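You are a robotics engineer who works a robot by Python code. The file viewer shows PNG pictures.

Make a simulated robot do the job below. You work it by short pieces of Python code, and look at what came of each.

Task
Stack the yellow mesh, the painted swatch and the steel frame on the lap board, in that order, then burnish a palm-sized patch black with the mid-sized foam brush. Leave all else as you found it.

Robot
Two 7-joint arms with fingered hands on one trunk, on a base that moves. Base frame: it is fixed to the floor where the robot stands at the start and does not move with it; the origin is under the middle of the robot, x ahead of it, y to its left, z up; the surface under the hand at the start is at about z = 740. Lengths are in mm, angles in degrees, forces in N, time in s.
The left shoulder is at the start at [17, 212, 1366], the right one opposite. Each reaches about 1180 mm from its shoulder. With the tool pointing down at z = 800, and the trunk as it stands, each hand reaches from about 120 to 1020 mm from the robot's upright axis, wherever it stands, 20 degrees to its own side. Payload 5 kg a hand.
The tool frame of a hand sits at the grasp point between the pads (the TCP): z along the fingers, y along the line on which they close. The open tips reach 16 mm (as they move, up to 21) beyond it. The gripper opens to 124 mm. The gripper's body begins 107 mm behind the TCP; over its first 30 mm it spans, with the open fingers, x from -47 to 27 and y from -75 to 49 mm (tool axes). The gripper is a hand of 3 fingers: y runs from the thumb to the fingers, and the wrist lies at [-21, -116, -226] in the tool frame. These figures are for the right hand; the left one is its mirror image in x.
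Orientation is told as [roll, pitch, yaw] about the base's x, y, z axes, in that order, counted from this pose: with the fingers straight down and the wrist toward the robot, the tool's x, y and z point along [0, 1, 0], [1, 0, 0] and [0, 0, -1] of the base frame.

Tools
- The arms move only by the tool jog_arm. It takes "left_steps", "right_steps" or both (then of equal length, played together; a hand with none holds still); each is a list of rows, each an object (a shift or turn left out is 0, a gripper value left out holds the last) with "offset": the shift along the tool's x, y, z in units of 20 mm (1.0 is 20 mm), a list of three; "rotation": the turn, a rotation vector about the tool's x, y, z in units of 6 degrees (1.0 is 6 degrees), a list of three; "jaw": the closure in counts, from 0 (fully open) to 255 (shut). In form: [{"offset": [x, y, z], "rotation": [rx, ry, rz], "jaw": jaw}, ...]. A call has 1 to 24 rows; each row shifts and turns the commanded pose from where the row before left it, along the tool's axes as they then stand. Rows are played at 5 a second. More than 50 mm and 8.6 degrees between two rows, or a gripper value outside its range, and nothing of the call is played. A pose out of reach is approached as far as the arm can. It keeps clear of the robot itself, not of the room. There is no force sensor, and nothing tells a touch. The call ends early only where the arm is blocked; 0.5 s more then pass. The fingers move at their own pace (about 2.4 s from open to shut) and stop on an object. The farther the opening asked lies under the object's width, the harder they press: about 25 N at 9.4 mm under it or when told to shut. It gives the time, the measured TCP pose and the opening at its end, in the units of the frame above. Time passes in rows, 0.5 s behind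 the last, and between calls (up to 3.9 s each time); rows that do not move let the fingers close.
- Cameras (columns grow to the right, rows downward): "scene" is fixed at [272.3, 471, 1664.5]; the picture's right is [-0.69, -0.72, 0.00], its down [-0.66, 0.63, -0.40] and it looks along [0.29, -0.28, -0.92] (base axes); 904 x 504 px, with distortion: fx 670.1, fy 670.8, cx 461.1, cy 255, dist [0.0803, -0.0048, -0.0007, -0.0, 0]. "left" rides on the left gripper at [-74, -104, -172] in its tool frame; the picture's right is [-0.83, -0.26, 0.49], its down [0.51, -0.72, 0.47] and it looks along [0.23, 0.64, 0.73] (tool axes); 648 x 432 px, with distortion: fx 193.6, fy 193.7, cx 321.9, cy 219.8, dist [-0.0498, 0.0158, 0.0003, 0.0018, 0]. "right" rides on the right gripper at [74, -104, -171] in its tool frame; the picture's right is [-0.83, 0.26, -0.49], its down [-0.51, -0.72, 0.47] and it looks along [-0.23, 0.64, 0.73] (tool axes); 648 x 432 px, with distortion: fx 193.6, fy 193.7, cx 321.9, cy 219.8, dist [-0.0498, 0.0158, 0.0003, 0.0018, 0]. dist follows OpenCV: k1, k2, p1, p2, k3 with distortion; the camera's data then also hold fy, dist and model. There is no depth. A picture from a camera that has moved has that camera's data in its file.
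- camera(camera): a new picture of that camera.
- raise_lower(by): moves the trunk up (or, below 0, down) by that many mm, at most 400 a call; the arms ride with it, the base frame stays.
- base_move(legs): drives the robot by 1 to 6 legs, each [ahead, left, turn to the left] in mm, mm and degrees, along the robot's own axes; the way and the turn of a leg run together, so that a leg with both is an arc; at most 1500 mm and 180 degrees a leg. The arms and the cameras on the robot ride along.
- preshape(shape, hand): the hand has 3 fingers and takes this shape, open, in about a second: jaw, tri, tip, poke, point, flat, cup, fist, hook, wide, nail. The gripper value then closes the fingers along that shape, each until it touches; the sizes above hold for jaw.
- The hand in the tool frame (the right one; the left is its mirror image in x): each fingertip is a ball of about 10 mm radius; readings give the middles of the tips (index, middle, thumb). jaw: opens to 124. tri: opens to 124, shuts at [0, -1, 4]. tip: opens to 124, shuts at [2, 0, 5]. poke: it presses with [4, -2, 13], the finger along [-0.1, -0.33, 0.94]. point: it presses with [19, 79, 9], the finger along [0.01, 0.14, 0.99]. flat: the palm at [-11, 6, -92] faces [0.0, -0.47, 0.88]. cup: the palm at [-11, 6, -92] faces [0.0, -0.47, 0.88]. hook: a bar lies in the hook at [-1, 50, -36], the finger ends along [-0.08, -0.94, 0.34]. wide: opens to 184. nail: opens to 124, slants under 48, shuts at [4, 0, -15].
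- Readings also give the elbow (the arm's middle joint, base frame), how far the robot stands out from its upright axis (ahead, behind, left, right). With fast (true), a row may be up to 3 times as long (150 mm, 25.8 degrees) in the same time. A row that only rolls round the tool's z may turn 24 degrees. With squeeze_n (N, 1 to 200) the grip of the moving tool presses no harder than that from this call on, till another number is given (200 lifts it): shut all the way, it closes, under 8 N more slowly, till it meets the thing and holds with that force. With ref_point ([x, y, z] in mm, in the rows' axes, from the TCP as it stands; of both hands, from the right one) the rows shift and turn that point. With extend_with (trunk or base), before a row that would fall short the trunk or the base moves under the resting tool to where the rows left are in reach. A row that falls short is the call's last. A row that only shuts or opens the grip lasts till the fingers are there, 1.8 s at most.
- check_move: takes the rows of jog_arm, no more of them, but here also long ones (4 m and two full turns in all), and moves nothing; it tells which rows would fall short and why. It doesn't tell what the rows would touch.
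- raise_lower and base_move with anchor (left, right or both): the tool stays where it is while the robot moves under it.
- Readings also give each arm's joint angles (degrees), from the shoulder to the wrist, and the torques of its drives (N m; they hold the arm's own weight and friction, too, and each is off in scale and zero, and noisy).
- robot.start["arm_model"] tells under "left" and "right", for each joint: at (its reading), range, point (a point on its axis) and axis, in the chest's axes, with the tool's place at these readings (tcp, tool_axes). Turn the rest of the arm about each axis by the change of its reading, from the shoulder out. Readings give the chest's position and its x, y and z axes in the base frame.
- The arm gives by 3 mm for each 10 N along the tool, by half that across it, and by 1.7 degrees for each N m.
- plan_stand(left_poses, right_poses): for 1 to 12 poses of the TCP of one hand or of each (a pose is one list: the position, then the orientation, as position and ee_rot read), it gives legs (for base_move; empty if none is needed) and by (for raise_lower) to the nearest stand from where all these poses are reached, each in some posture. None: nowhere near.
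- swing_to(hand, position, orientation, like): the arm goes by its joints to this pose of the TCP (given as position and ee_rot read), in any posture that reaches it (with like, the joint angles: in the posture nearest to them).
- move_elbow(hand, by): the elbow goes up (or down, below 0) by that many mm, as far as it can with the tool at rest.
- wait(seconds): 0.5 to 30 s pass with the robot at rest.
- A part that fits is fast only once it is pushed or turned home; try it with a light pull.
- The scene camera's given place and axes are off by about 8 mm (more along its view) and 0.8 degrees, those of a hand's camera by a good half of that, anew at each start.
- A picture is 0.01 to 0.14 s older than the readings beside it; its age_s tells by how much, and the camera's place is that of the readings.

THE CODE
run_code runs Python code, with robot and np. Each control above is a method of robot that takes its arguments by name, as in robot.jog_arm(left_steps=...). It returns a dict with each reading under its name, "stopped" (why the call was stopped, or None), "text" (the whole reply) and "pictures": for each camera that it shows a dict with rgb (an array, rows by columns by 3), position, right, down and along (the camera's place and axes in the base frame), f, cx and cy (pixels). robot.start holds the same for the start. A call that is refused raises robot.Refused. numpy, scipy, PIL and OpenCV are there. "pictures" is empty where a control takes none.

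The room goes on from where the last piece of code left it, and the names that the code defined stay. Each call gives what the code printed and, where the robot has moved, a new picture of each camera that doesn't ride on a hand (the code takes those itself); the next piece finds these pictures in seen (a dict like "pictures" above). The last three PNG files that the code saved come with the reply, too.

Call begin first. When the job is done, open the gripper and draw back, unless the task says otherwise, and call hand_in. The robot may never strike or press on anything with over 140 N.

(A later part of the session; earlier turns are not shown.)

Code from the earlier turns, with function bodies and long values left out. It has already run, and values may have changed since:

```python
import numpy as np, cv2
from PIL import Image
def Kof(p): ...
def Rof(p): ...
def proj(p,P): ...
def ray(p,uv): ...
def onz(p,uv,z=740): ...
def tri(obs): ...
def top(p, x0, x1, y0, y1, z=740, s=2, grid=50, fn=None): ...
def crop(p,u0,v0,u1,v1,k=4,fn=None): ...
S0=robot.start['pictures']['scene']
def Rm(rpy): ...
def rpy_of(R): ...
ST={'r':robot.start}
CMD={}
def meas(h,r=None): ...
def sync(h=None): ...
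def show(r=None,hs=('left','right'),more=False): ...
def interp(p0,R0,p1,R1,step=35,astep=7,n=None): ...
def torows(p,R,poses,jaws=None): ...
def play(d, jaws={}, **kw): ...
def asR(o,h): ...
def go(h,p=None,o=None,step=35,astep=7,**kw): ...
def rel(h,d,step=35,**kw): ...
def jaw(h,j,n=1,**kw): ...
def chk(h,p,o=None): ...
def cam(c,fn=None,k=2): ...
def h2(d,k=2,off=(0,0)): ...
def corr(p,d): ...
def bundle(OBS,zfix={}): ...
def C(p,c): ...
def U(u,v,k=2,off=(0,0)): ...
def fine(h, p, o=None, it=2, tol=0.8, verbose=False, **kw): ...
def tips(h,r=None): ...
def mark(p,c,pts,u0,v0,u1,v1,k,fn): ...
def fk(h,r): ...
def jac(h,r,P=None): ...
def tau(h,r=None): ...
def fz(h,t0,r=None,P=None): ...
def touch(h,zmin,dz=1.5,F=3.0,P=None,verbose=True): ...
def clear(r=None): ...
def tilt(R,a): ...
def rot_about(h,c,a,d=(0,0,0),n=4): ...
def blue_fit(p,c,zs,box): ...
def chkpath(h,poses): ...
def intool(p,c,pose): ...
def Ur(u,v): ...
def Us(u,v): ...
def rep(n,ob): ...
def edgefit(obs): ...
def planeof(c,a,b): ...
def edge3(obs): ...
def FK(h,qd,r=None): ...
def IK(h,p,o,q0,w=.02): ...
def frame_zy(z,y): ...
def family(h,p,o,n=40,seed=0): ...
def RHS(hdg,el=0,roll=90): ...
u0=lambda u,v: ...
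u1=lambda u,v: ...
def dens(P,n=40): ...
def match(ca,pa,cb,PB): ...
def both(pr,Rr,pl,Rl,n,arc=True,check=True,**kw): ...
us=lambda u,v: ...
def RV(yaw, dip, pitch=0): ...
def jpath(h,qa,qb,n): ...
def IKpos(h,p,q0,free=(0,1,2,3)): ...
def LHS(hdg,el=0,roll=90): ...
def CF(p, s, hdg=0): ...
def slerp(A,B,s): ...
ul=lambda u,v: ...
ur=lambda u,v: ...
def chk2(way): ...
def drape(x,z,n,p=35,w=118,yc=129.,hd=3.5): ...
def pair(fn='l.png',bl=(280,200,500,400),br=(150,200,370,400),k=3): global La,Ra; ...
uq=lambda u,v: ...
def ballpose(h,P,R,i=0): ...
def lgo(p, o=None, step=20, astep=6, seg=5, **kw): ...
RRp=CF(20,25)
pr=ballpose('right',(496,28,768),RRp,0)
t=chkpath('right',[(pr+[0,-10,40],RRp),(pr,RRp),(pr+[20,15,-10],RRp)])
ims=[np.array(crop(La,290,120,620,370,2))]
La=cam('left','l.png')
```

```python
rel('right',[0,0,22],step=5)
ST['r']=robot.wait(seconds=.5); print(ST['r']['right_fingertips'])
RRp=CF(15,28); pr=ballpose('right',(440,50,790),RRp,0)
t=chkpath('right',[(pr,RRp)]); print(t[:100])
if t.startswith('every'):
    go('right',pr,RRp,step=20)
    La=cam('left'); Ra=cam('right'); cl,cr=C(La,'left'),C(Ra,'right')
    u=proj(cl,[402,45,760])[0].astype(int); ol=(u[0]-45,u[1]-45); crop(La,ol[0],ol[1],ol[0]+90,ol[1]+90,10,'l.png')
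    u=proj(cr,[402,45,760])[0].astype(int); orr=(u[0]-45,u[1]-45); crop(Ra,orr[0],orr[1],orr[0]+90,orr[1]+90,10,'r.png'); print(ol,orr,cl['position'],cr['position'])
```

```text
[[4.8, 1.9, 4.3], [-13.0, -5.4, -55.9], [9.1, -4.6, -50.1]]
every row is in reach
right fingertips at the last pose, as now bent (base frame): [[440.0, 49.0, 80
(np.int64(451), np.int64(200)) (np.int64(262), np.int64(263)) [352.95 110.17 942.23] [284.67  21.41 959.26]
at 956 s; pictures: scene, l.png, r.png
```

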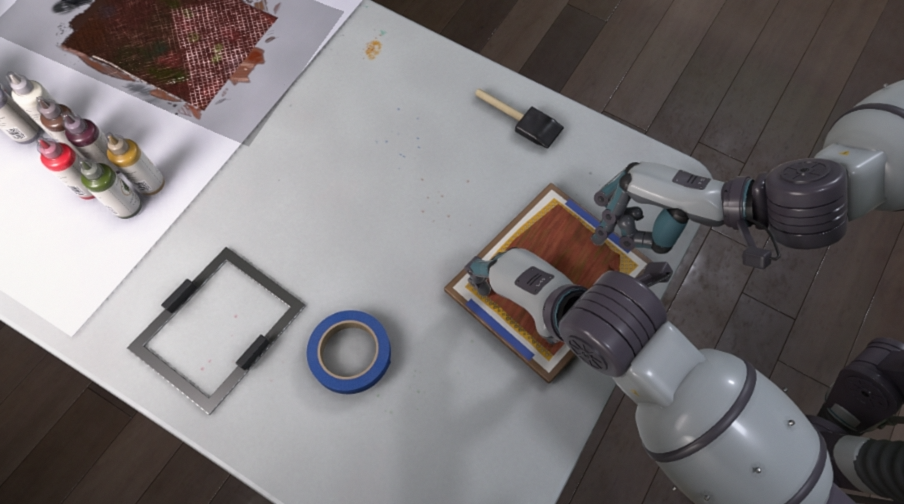

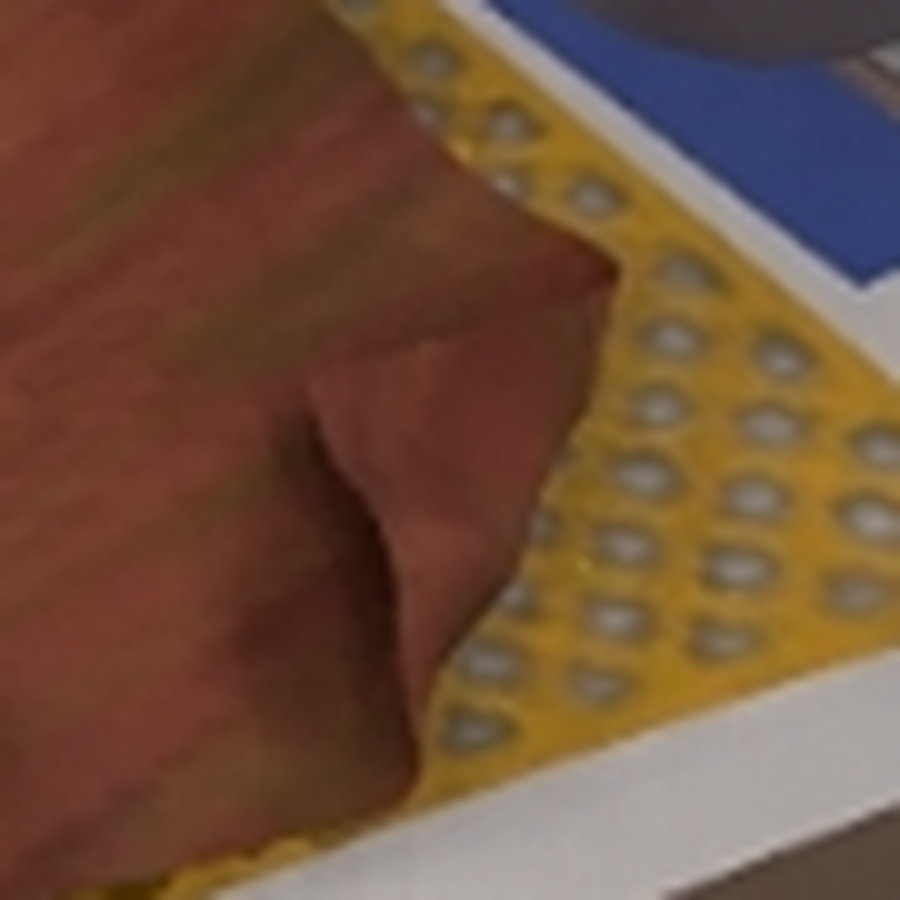

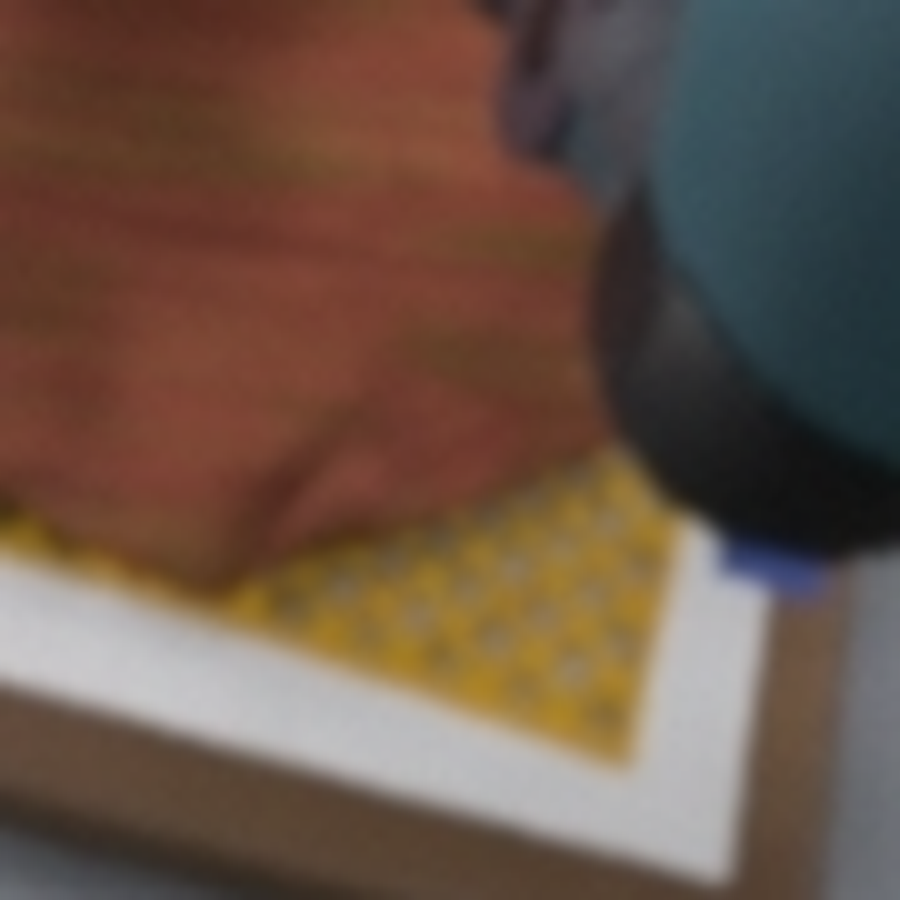

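```python
print(tri([(cl,U(308,378,10,ol)),(cr,U(378,372,10,orr))]),tri([(cl,U(392,550,10,ol)),(cr,U(305,475,10,orr))]),tri([(cl,U(420,790,10,ol)),(cr,U(215,600,10,orr))]))
def ball(h,P,R=None,i=0,**kw):
    R=CMD[h][1] if R is None else R
    return go(h,ballpose(h,P,R,i),R,**kw)
pr=ballpose('right',(415,73,775),RRp,0)
t=chkpath('right',[(pr,RRp),(pr+[0,0,-15],RRp),(pr+[-30,-50,-15],RRp)]); print(t[:100])
if t.startswith('every'):
    fine('right',pr,RRp,step=15); fine('right',pr+[0,0,-14.5],RRp,step=5); print(tips('right')[0])
    ims=[np.array(crop(cam('left'),420,190,560,310,3))]
    d=np.array([-.5,-.87,0])
    for k in range(3):
        rel('right',d*10,step=4); ims.append(np.array(crop(cam('left'),420,190,560,310,3))); print(tips('right')[0])
    Image.fromarray(np.vstack([np.hstack(ims[:2]),np.hstack(ims[2:])])).save('l.png')
```

```text
(array([406.44,  53.97, 769.69]), [array([0.2, 3.5]), array([ 1.8, -1.9])]) (array([393.22,  57.19, 768.53]), [array([0.1, 3.6]), array([ 1.9, -1.9])]) (array([380.79,  63.02, 759.89]), [array([-0. ,  1.6]), array([ 0.9, -0.8])])
every row is in reach
right fingertips at the last pose, as now bent (base frame): [[385.0, 22.0, 77
[415.14  72.95 770.39]
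[409.24  63.05 769.19]
[403.64  54.95 768.59]
[400.74  46.05 768.49]
at 963 s; pictures: scene, l.png
```

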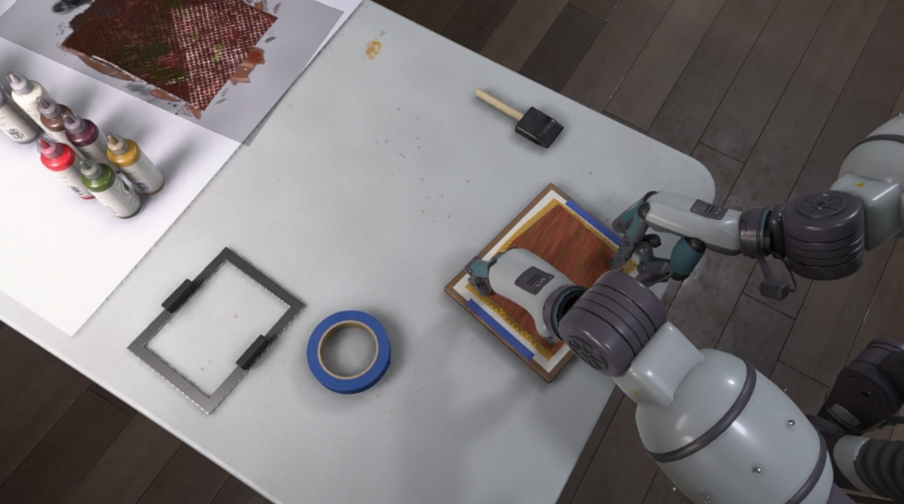

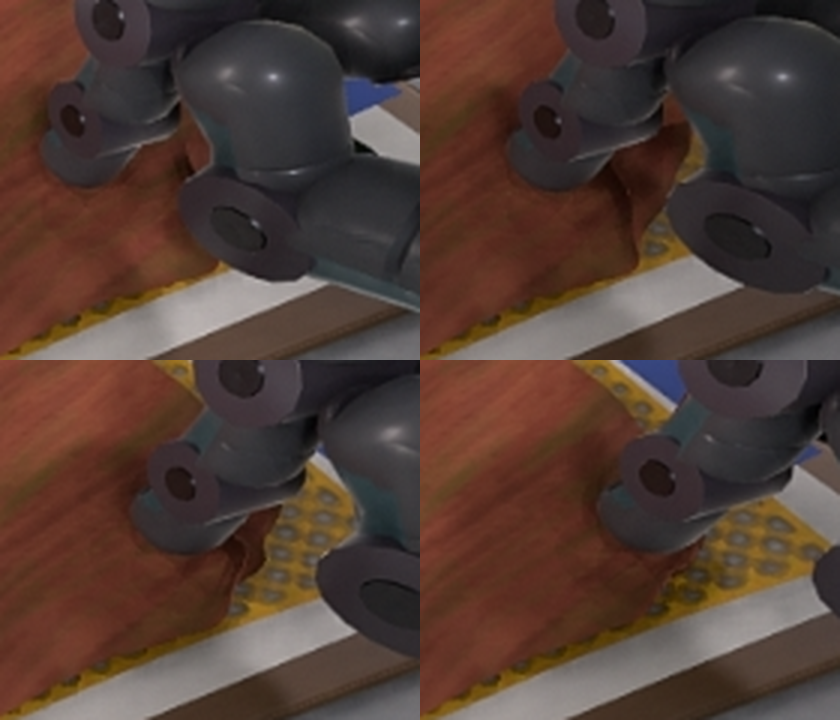

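```python
ims=[]
for k in range(2):
    rel('right',np.array([-.6,-.8,0])*9,step=4); ims.append(np.array(crop(cam('left'),440,180,580,300,3))); print(tips('right')[0])
rel('right',[0,-6,25],step=6); rel('right',[10,-60,30],step=15)
La=cam('left'); ims.append(np.array(crop(La,440,180,580,300,3)))
Image.fromarray(np.hstack(ims)).save('l.png'); top(C(La,'left'),330,590,-30,270,z=757,s=3,grid=20,fn='s.png');
```

```text
[395.84  38.95 769.09]
[390.64  32.55 768.59]
at 968 s; pictures: scene, l.png, s.png
```

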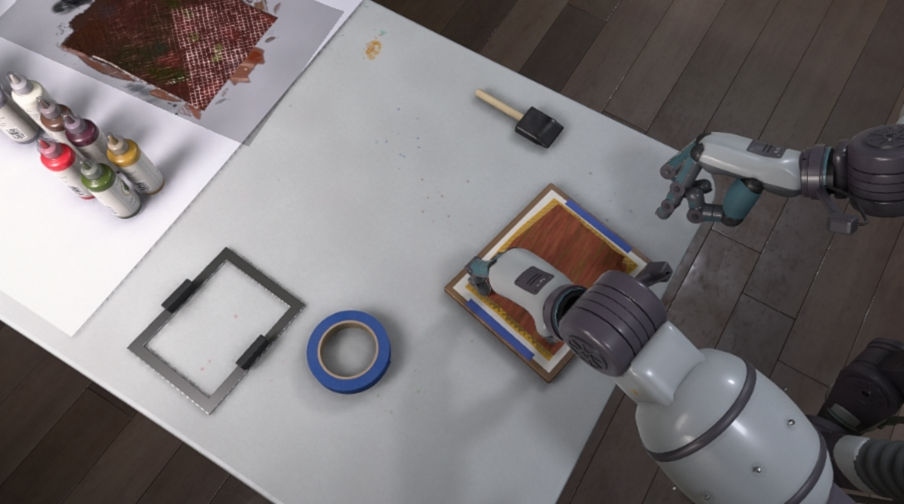

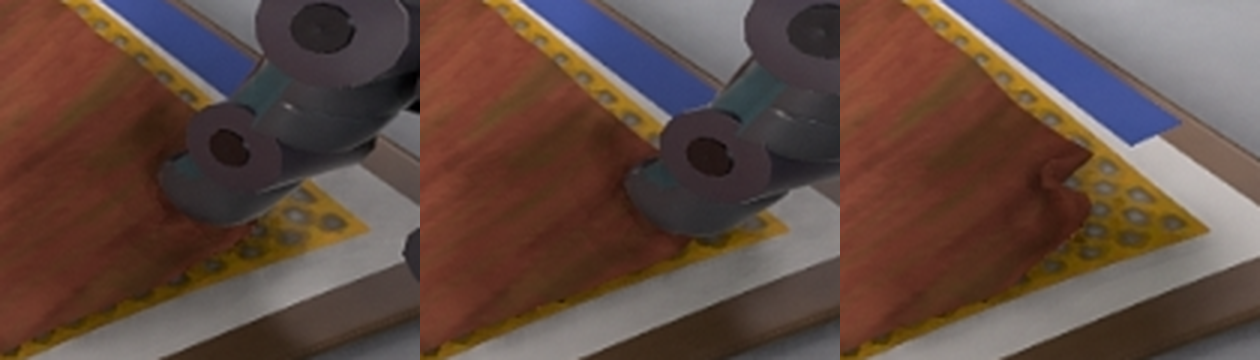

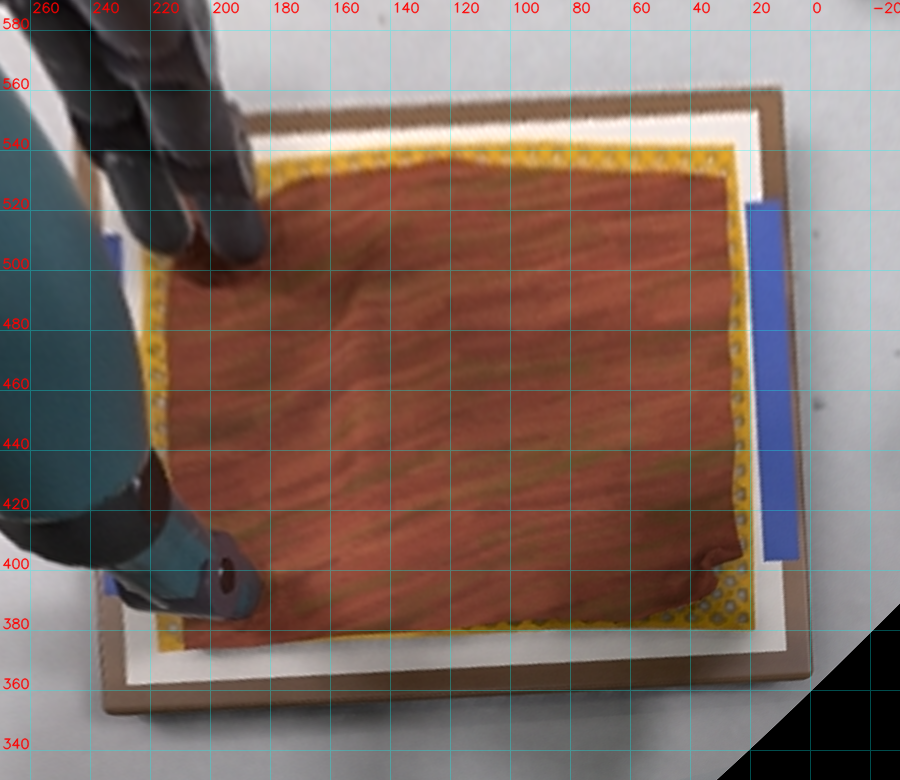

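```python
RRp=CF(0,22); pr=ballpose('right',(418,45,780),RRp,0)
t=chkpath('right',[(pr,RRp),(pr+[0,0,-20],RRp),(pr+[-38,-24,-20],RRp)]); print(t[:100])
if t.startswith('every'):
    fine('right',pr,RRp,step=15); fine('right',pr+[0,0,-20.5],RRp,step=5); print(tips('right')[0])
    ims=[]
    d=np.array([-.86,-.5,0])
    for k in range(3):
        rel('right',d*13,step=4); ims.append(np.array(crop(cam('left'),440,180,580,300,3))); print(tips('right')[0])
    rel('right',[0,-6,25],step=6); rel('right',[20,-60,30],step=15)
    La=cam('left'); ims.append(np.array(crop(La,440,180,580,300,3)))
    Image.fromarray(np.vstack([np.hstack(ims[:2]),np.hstack(ims[2:])])).save('l.png'); top(C(La,'left'),330,590,-30,270,z=757,s=3,grid=20,fn='s.png');
```

```text
every row is in reach
right fingertips at the last pose, as now bent (base frame): [[380.0, 21.0, 76
[417.41  44.96 769.52]
[406.81  38.66 769.62]
[392.71  30.86 769.82]
[384.3   24.57 768.14]
at 978 s; pictures: scene, l.png, s.png
```

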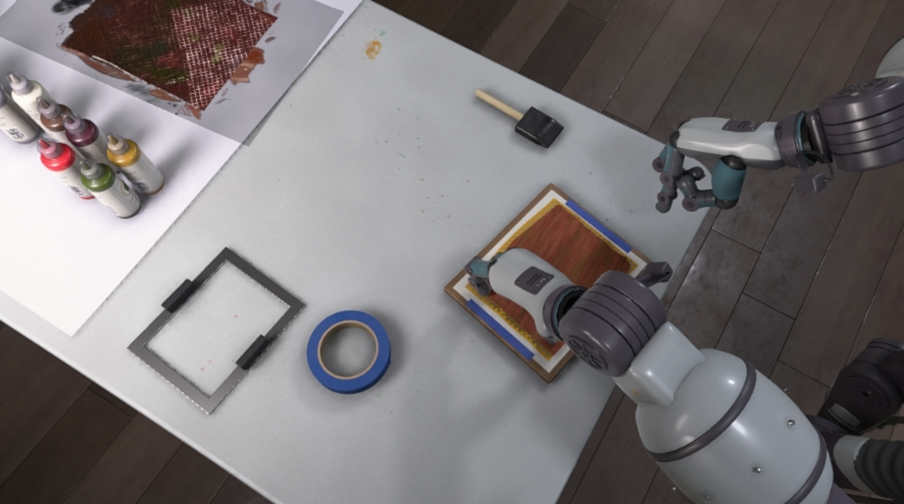

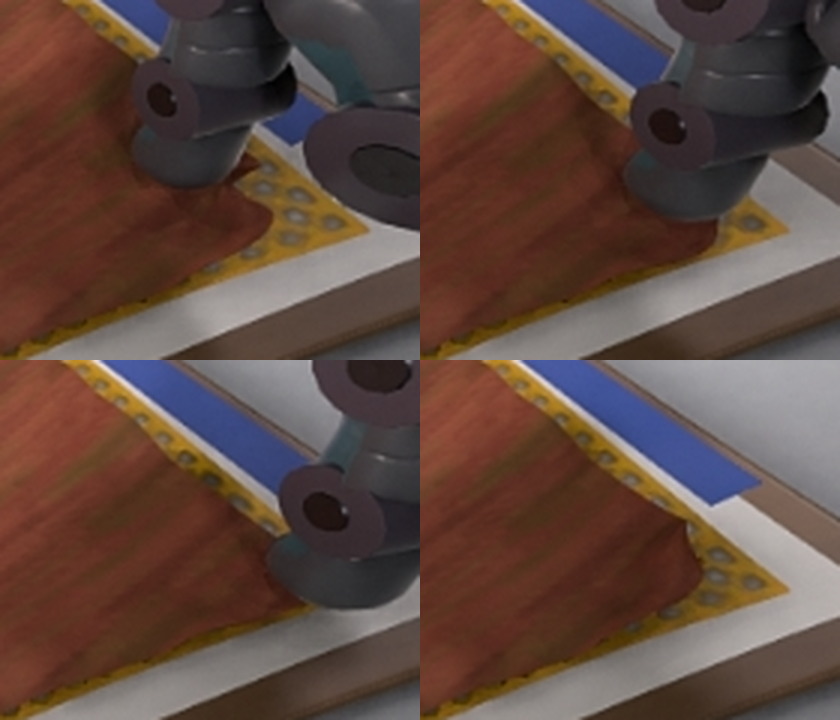

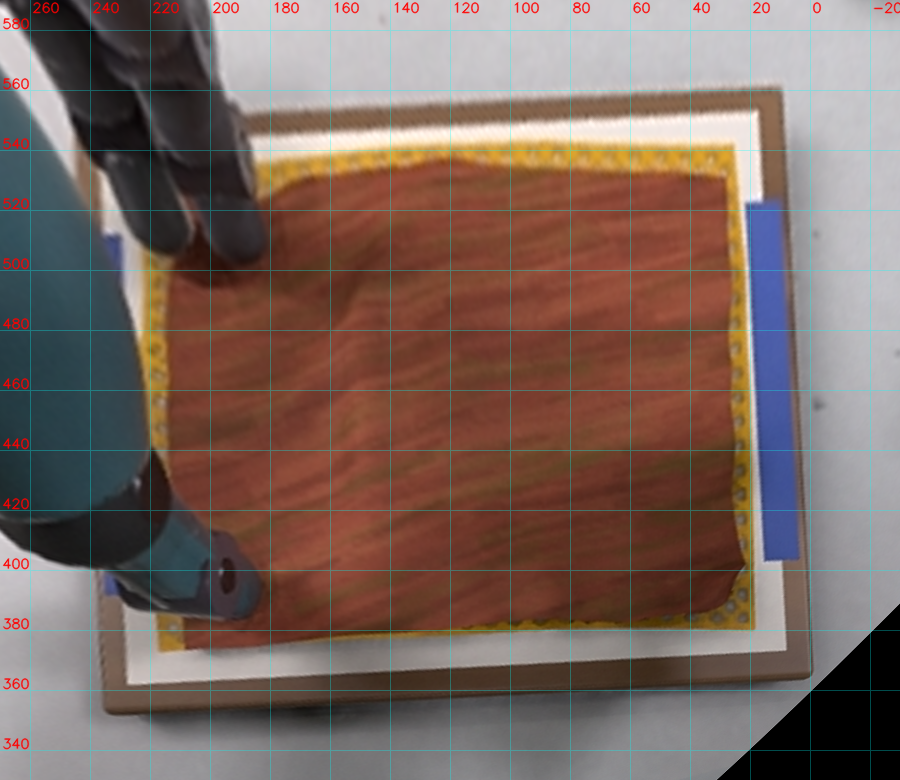

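```python
rel('left',[0,0,25],step=5)
go('right',(450,-140,880),[0,-10,10],step=25)
lgo((620,420,900),[0,0,9]); lgo((725,508,860),[0,0,9.5]); clear(); show(more=True)
Sa=cam('scene'); La=cam('left','l.png'); top(C(Sa,'scene'),330,590,-30,270,z=757,s=3,grid=20,fn='s.png');
```

```text
left elbow [ 216.5  308.6 1046.4]  right elbow [ 225.7 -621.7 1053. ] 
left [727.6, 510.2, 859.6] [-0.2, 0.3, 9.4] w 95.4 jaw err [ 2.6  2.2 -0.4]
   q [47.5, 31.5, 11.6, 56.8, 28.7, -64.1, -17.8] tau [34.25, 24.03, 3.24, 15.02, 0.41, 1.13, 0.04] elb [216.5, 308.6, 1046.4] tips [[-8.8, 57.3, 4.9], [15.3, 56.8, 4.8], [-0.5, -59.1, 2.8]]
right [448.4, -137.6, 878.9] [0.1, -9.8, 10.0] w 0.0 poke err [-1.6  2.4 -1.1]
   q [53.4, 35.9, -78.7, 126.3, 2.6, -82.7, 73.8] tau [33.16, 1.89, 11.31, 10.24, -1.83, 0.31, -0.28] elb [225.7, -621.7, 1053.0] tips [[4.8, 1.9, 4.3], [-13.0, -5.4, -55.9], [9.1, -4.6, -50.1]]
at 988 s; pictures: scene, l.png, s.png
```

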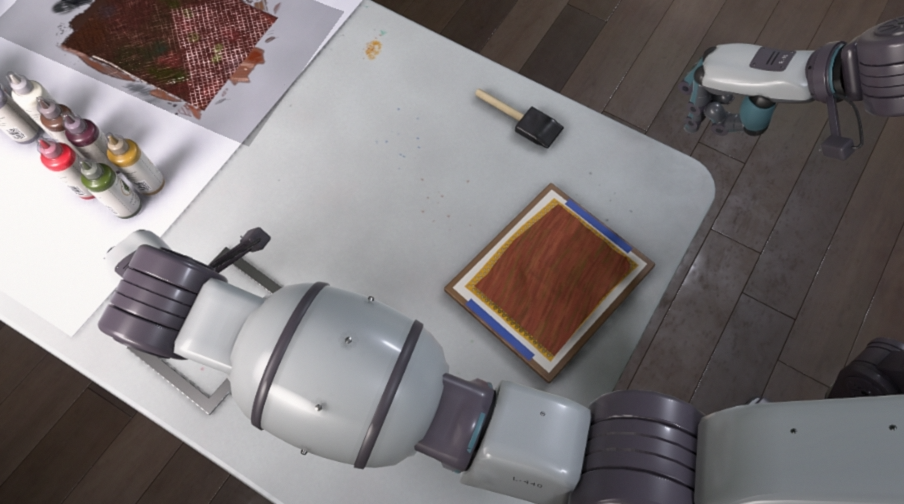

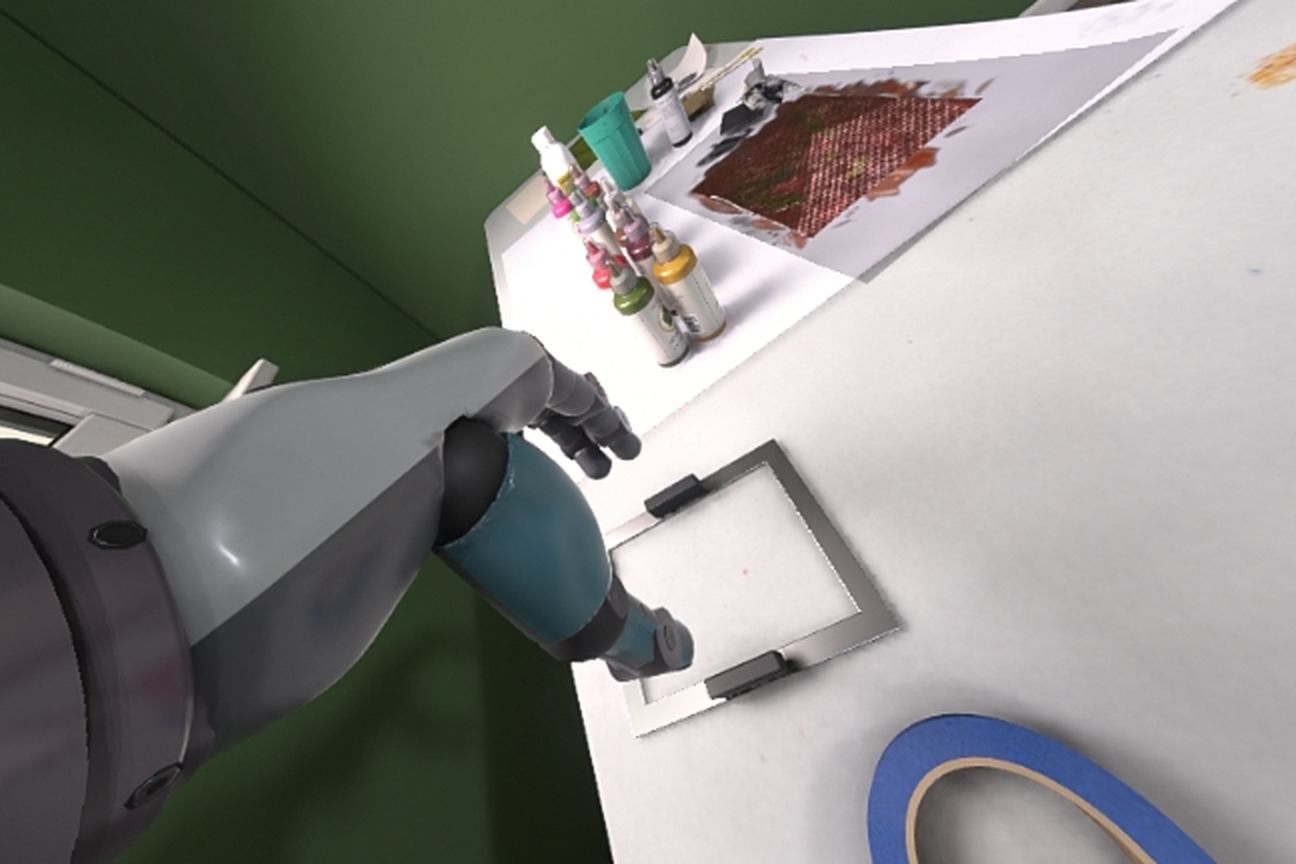

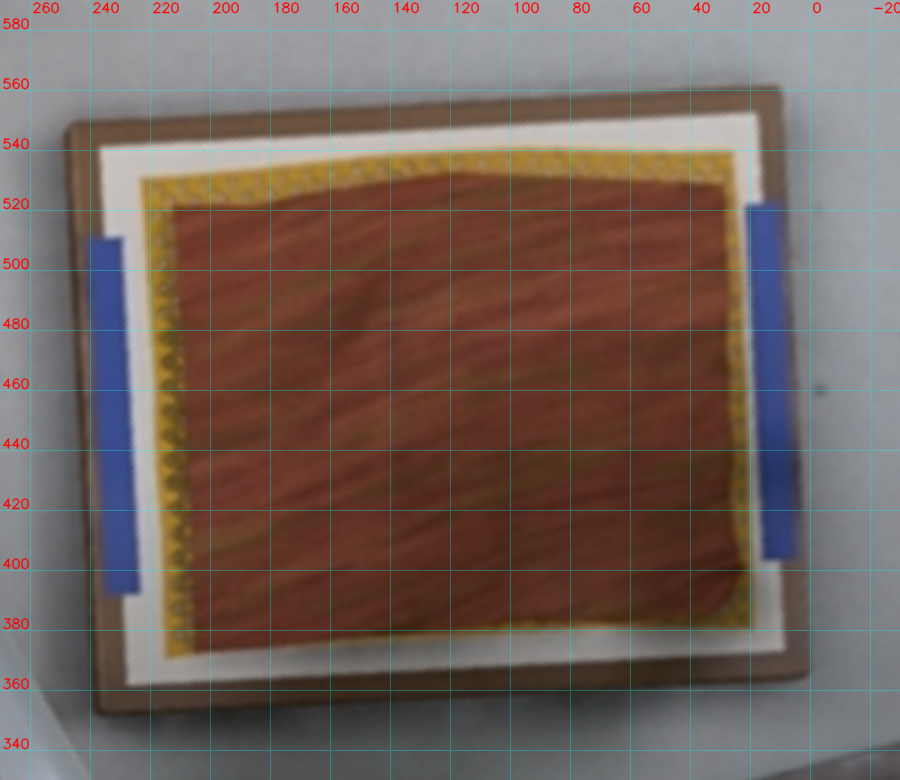

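```python
crop(La,300,205,470,385,6,'l.png'); crop(S0,115,235,320,425,5,'s.png'); cl=C(La,'left'); cs=C(S0,'scene')
```

```text
at 988 s; pictures: l.png, s.png
```

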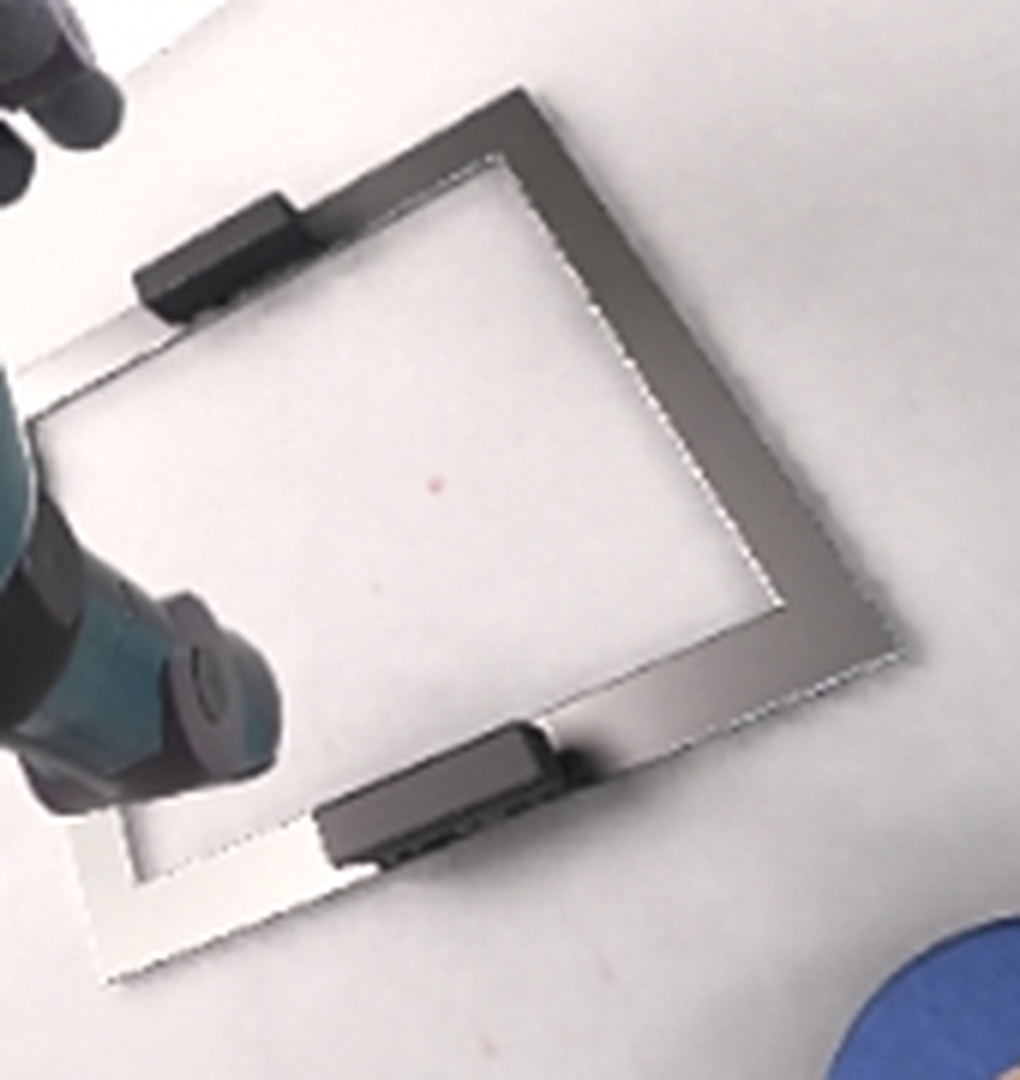

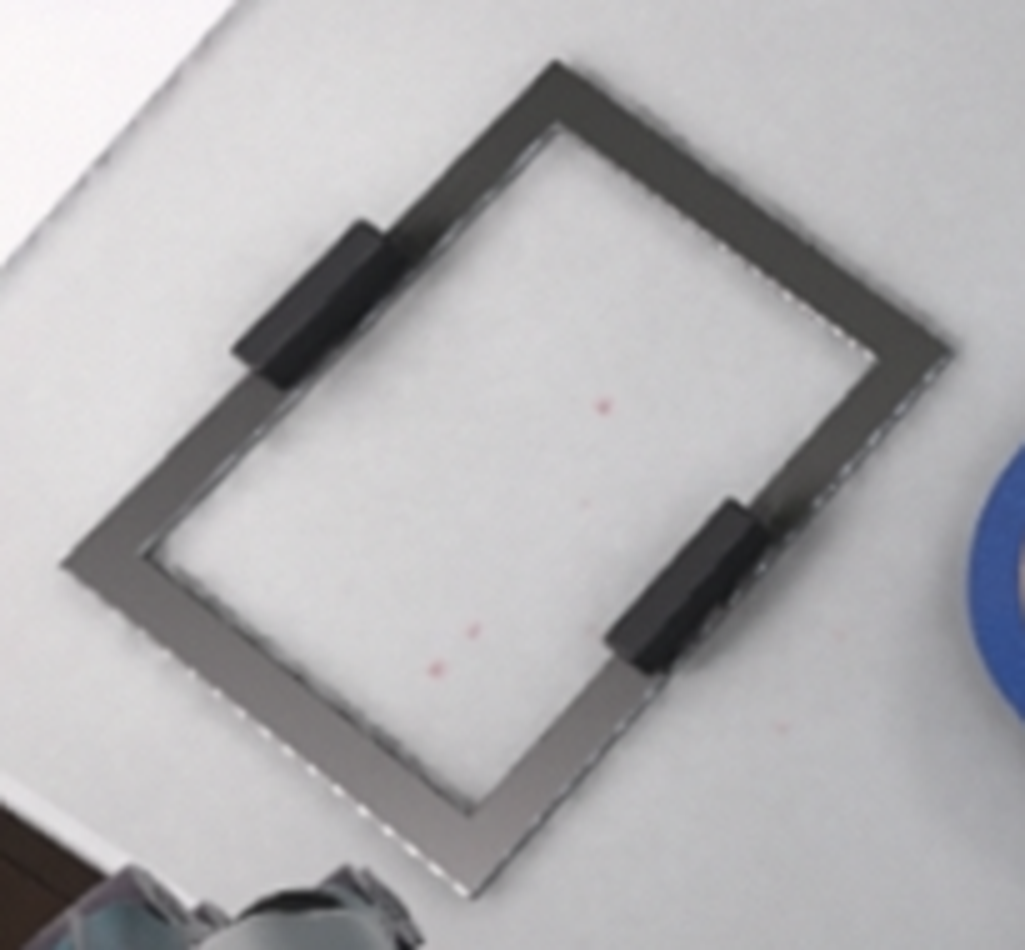

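```python
ul=lambda u,v:U(u,v,6,(300,205)); us=lambda u,v:U(u,v,5,(115,235))
for n,a,b in [('FR',(521,86),(556,59)),('NR',(903,650),(953,349)),('NL',(110,981),(472,895)),('iNR',(785,604),(876,356)),('iNL',(135,884),(471,815)),('iFR',(497,153),(560,122)),
              ('far blk outer R',(276,189),(360,218)),('far blk outer L',(130,274),(231,349)),('near blk inner R',(521,719),(731,496)),('near blk inner L',(310,811),(602,640))]:
    X,e=tri([(cl,ul(*a)),(cs,us(*b))]); print(n,np.round(X,1),e)
print(onz(cl,ul(548,765),762),onz(cl,ul(332,862),762),onz(cl,ul(296,216),762))
```

```text
FR [810.1 430.4 766.5] [array([0. , 0.3]), array([-0.1, -0.3])]
NR [671.5 403.2 743.4] [array([ 0.4, -0.1]), array([-0.2,  0.2])]
NL [637.9 588.4 746. ] [array([0.2, 0.2]), array([-0.3, -0. ])]
iNR [683.8 420.3 746.3] [array([ 0.3, -0. ]), array([-0.2,  0.1])]
iNL [655.2 576.7 748.9] [array([0.7, 0.7]), array([-1. , -0.2])]
iFR [792.9 441.5 768.1] [array([0.3, 0.6]), array([-0.5, -0.5])]
far blk outer R [803.4 498.2 773.9] [array([0.1, 0.5]), array([-0.4, -0.5])]
far blk outer L [795.7 545.3 772.8] [array([0.2, 0.5]), array([-0.4, -0.5])]
near blk inner R [671.2 474.8 765.1] [array([0.9, 0.3]), array([-0.8,  0.1])]
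near blk inner L [662.3 523.1 766.5] [array([0.7, 0.5]), array([-0.8, -0.1])]
[[663.19 473.68 762.  ]] [[653.43 522.92 762.  ]] [[801.37 498.16 762.  ]]
at 988 s; pictures: none, as the robot has not moved
```

```python
P4=[onz(cl,ul(*a),744)[0] for a in [(521,86),(903,650),(110,981)]]; print(np.round(P4,1),(P4[0]+P4[2])/2,np.degrees(np.arctan2(*(P4[0]-P4[1])[[1,0]])))
jaw('left',0,2)
ST['r']=robot.preshape(shape='wide',hand='left'); ST['r']=robot.wait(seconds=1); print(ST['r']['left_fingertips'],ST['r']['left_width'])
for j in (50,15):
    r=jaw('left',j,2); print(j,r['left_fingertips'],r['left_width'])
La=cam('left','l.png')
```

```text
[[824.8 431.3 744. ]
 [671.5 403.7 744. ]
 [638.1 589.9 744. ]] [731.47 510.61 744.  ] 10.204910450725203
[[-9.2, 100.8, -18.7], [15.1, 102.0, -17.7], [0.9, -103.0, -20.5]] 183.7
50 [[-9.3, 82.8, -2.4], [16.0, 84.4, -1.9], [-0.5, -84.2, -4.9]] 148.3
15 [[-9.1, 95.0, -14.1], [16.7, 96.5, -13.2], [-0.1, -97.5, -14.8]] 174.0
at 999 s; pictures: scene, l.png
```

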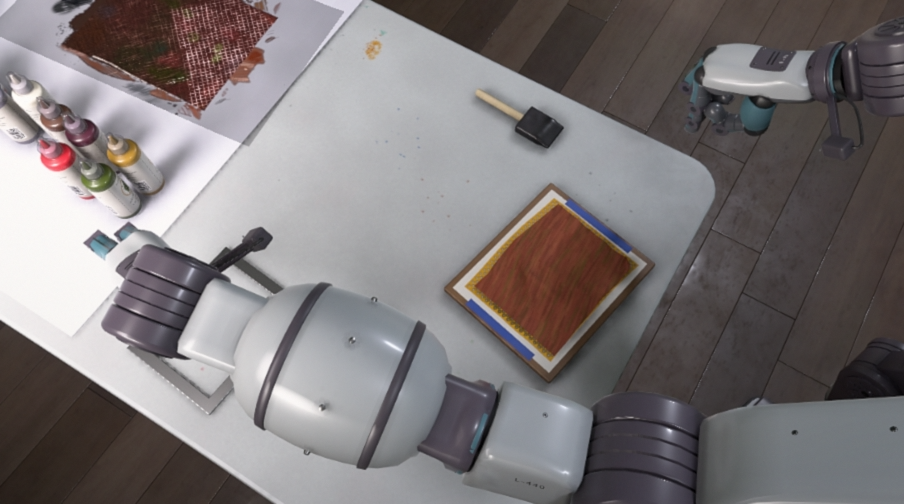

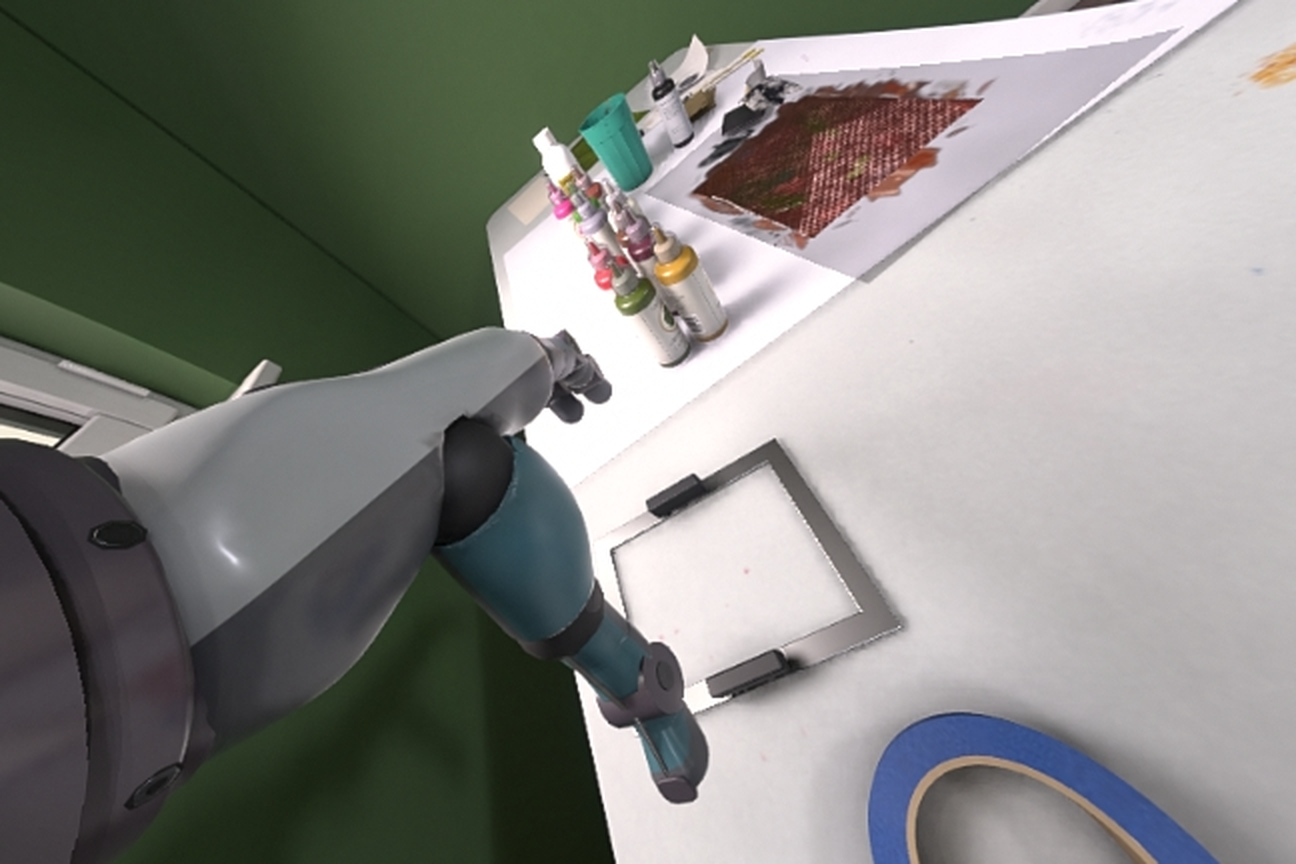

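```python
FC=np.array([730.3,509.0]); FY=9.9
t=chkpath('left',[((*FC,790),[0,0,FY]),((*FC,751),[0,0,FY])]); print(t[:300])
if t.startswith('every'):
    fine('left',(*FC,790),[0,0,FY],step=15); fine('left',(*FC,752),[0,0,FY],step=8); clear(); show(more=True); print(tips('left'))
    La=cam('left','l.png')
```

```text
every row is in reach
left fingertips at the last pose, as now bent (base frame): [[827.0, 517.0, 764.0], [824.0, 542.0, 763.0], [636.0, 494.0, 765.0]]
left elbow [ 231.2  295.4 1046. ]  right elbow [ 225.7 -621.7 1053. ] 
left [731.4, 508.4, 752.0] [-0.1, 0.1, 9.9] w 174.1 wide err [ 1.1 -0.6  0. ]
   q [49.4, 29.3, 10.8, 41.2, 30.2, -50.5, -24.2] tau [34.13, 21.37, 1.99, 14.61, 0.42, 0.96, 0.12] elb [231.2, 295.4, 1046.0] tips [[-9.1, 95.0, -14.1], [16.7, 96.5, -13.2], [-0.1, -97.5, -14.8]]
right [449.0, -137.2, 878.5] [0.2, -9.8, 10.0] w 0.0 poke err [-1.   2.8 -1.5]
   q [53.4, 36.0, -78.7, 126.3, 2.6, -82.7, 73.8] tau [32.81, 4.04, 11.36, 9.43, -1.84, 0.3, -0.31] elb [225.7, -621.7, 1053.0] tips [[4.8, 1.9, 4.3], [-13.0, -5.4, -55.9], [9.1, -4.6, -50.1]]
[[826.57 515.8  765.95]
 [823.61 541.47 765.  ]
 [635.39 491.57 766.97]]
at 1004 s; pictures: scene, l.png
```

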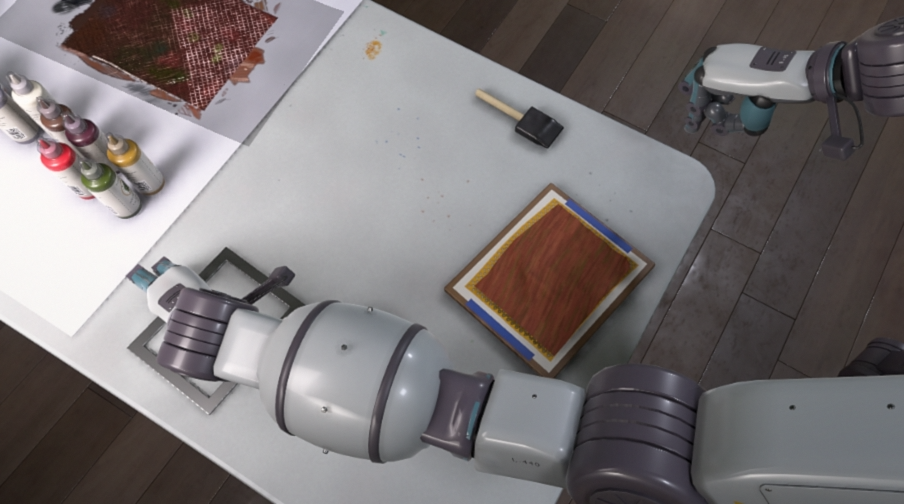

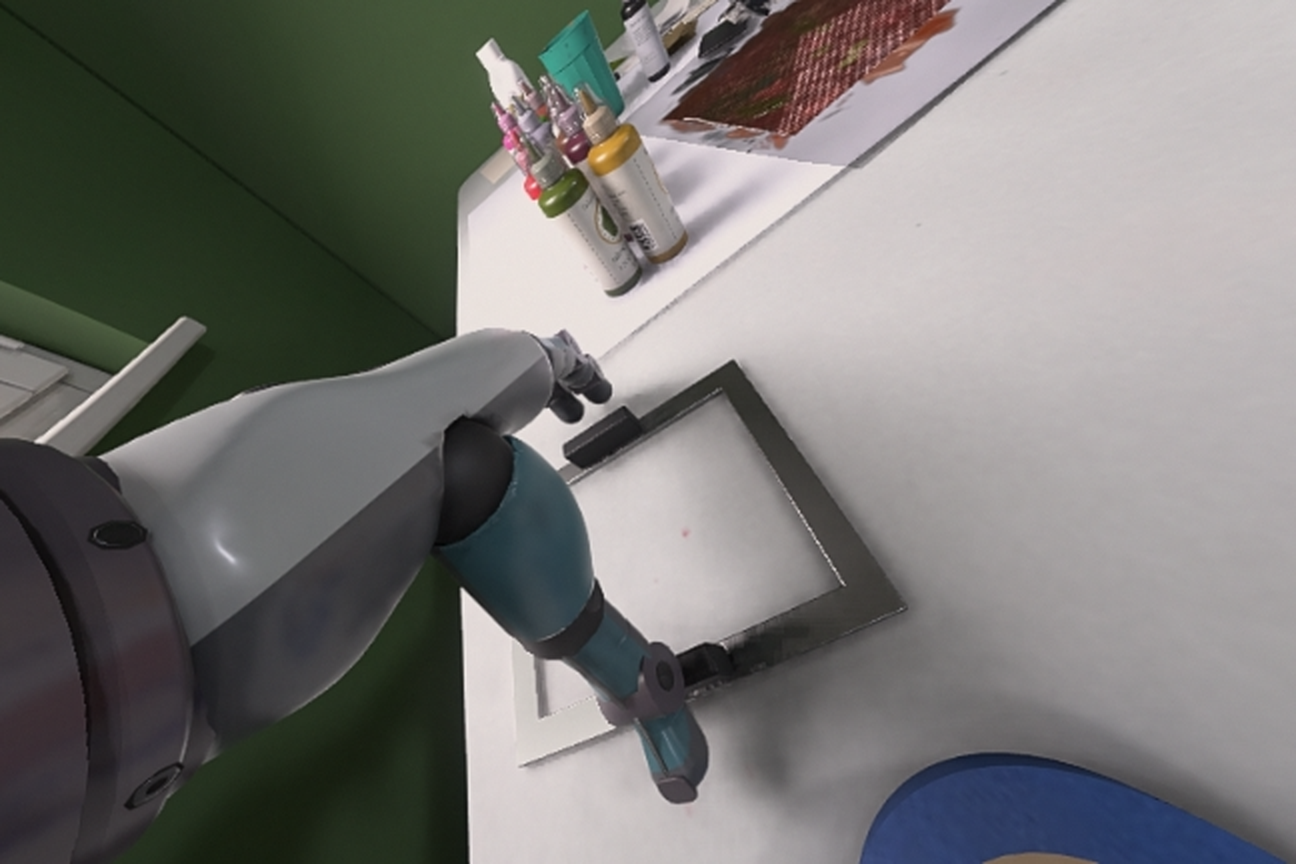

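```python
r=jaw('left',38,2,squeeze_n=16); print(r['left_width'],tips('left'))
r=jaw('left',80,3); print(r['left_width'],r['left_fingertips'],tips('left'))
La0=cam('left')
rel('left',[0,0,8],step=3); r=ST['r']=robot.wait(seconds=1); print(r['left_width'],r['left_fingertips'])
La=cam('left')
Image.fromarray(np.hstack([np.array(crop(p,240,160,470,410,3)) for p in (La0,La)])).save('l.png')
```

```text
156.3 [[818.07 516.77 756.76]
 [814.28 540.77 756.82]
 [643.57 495.25 759.15]]
148.2 [[-9.4, 84.1, -4.0], [15.5, 83.0, -1.2], [-1.2, -83.9, -4.9]] [[814.28 515.81 755.52]
 [808.9  540.14 752.68]
 [647.37 495.   756.99]]
146.6 [[-8.9, 82.9, -2.8], [15.6, 81.7, -1.9], [-0.8, -84.3, -5.1]]
at 1010 s; pictures: scene, l.png
```

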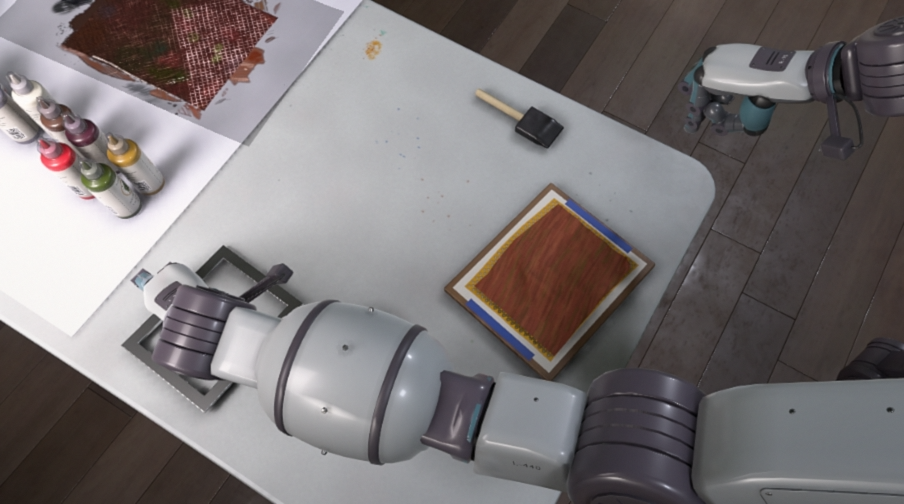

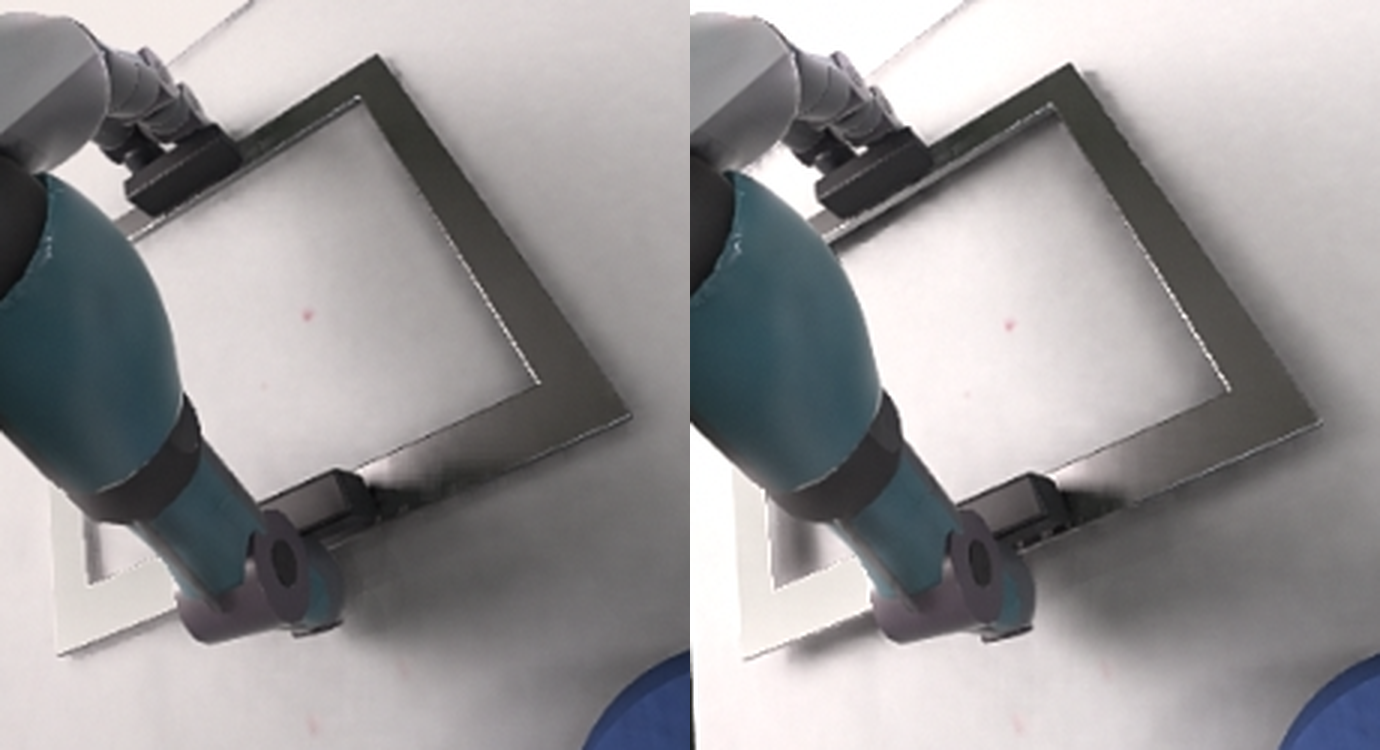

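```python
La0=La
rel('left',[0,0,20],step=4); r=ST['r']=robot.wait(seconds=3); print(r['left_width'],r['left_fingertips']); La1=cam('left')
Image.fromarray(np.hstack([np.array(crop(p,240,160,470,410,3)) for p in (La0,La1)])).save('l.png')
```

```text
146.7 [[-8.9, 82.9, -2.8], [14.7, 82.2, -1.5], [-0.4, -84.8, -5.0]]
at 1014 s; pictures: scene, l.png
```

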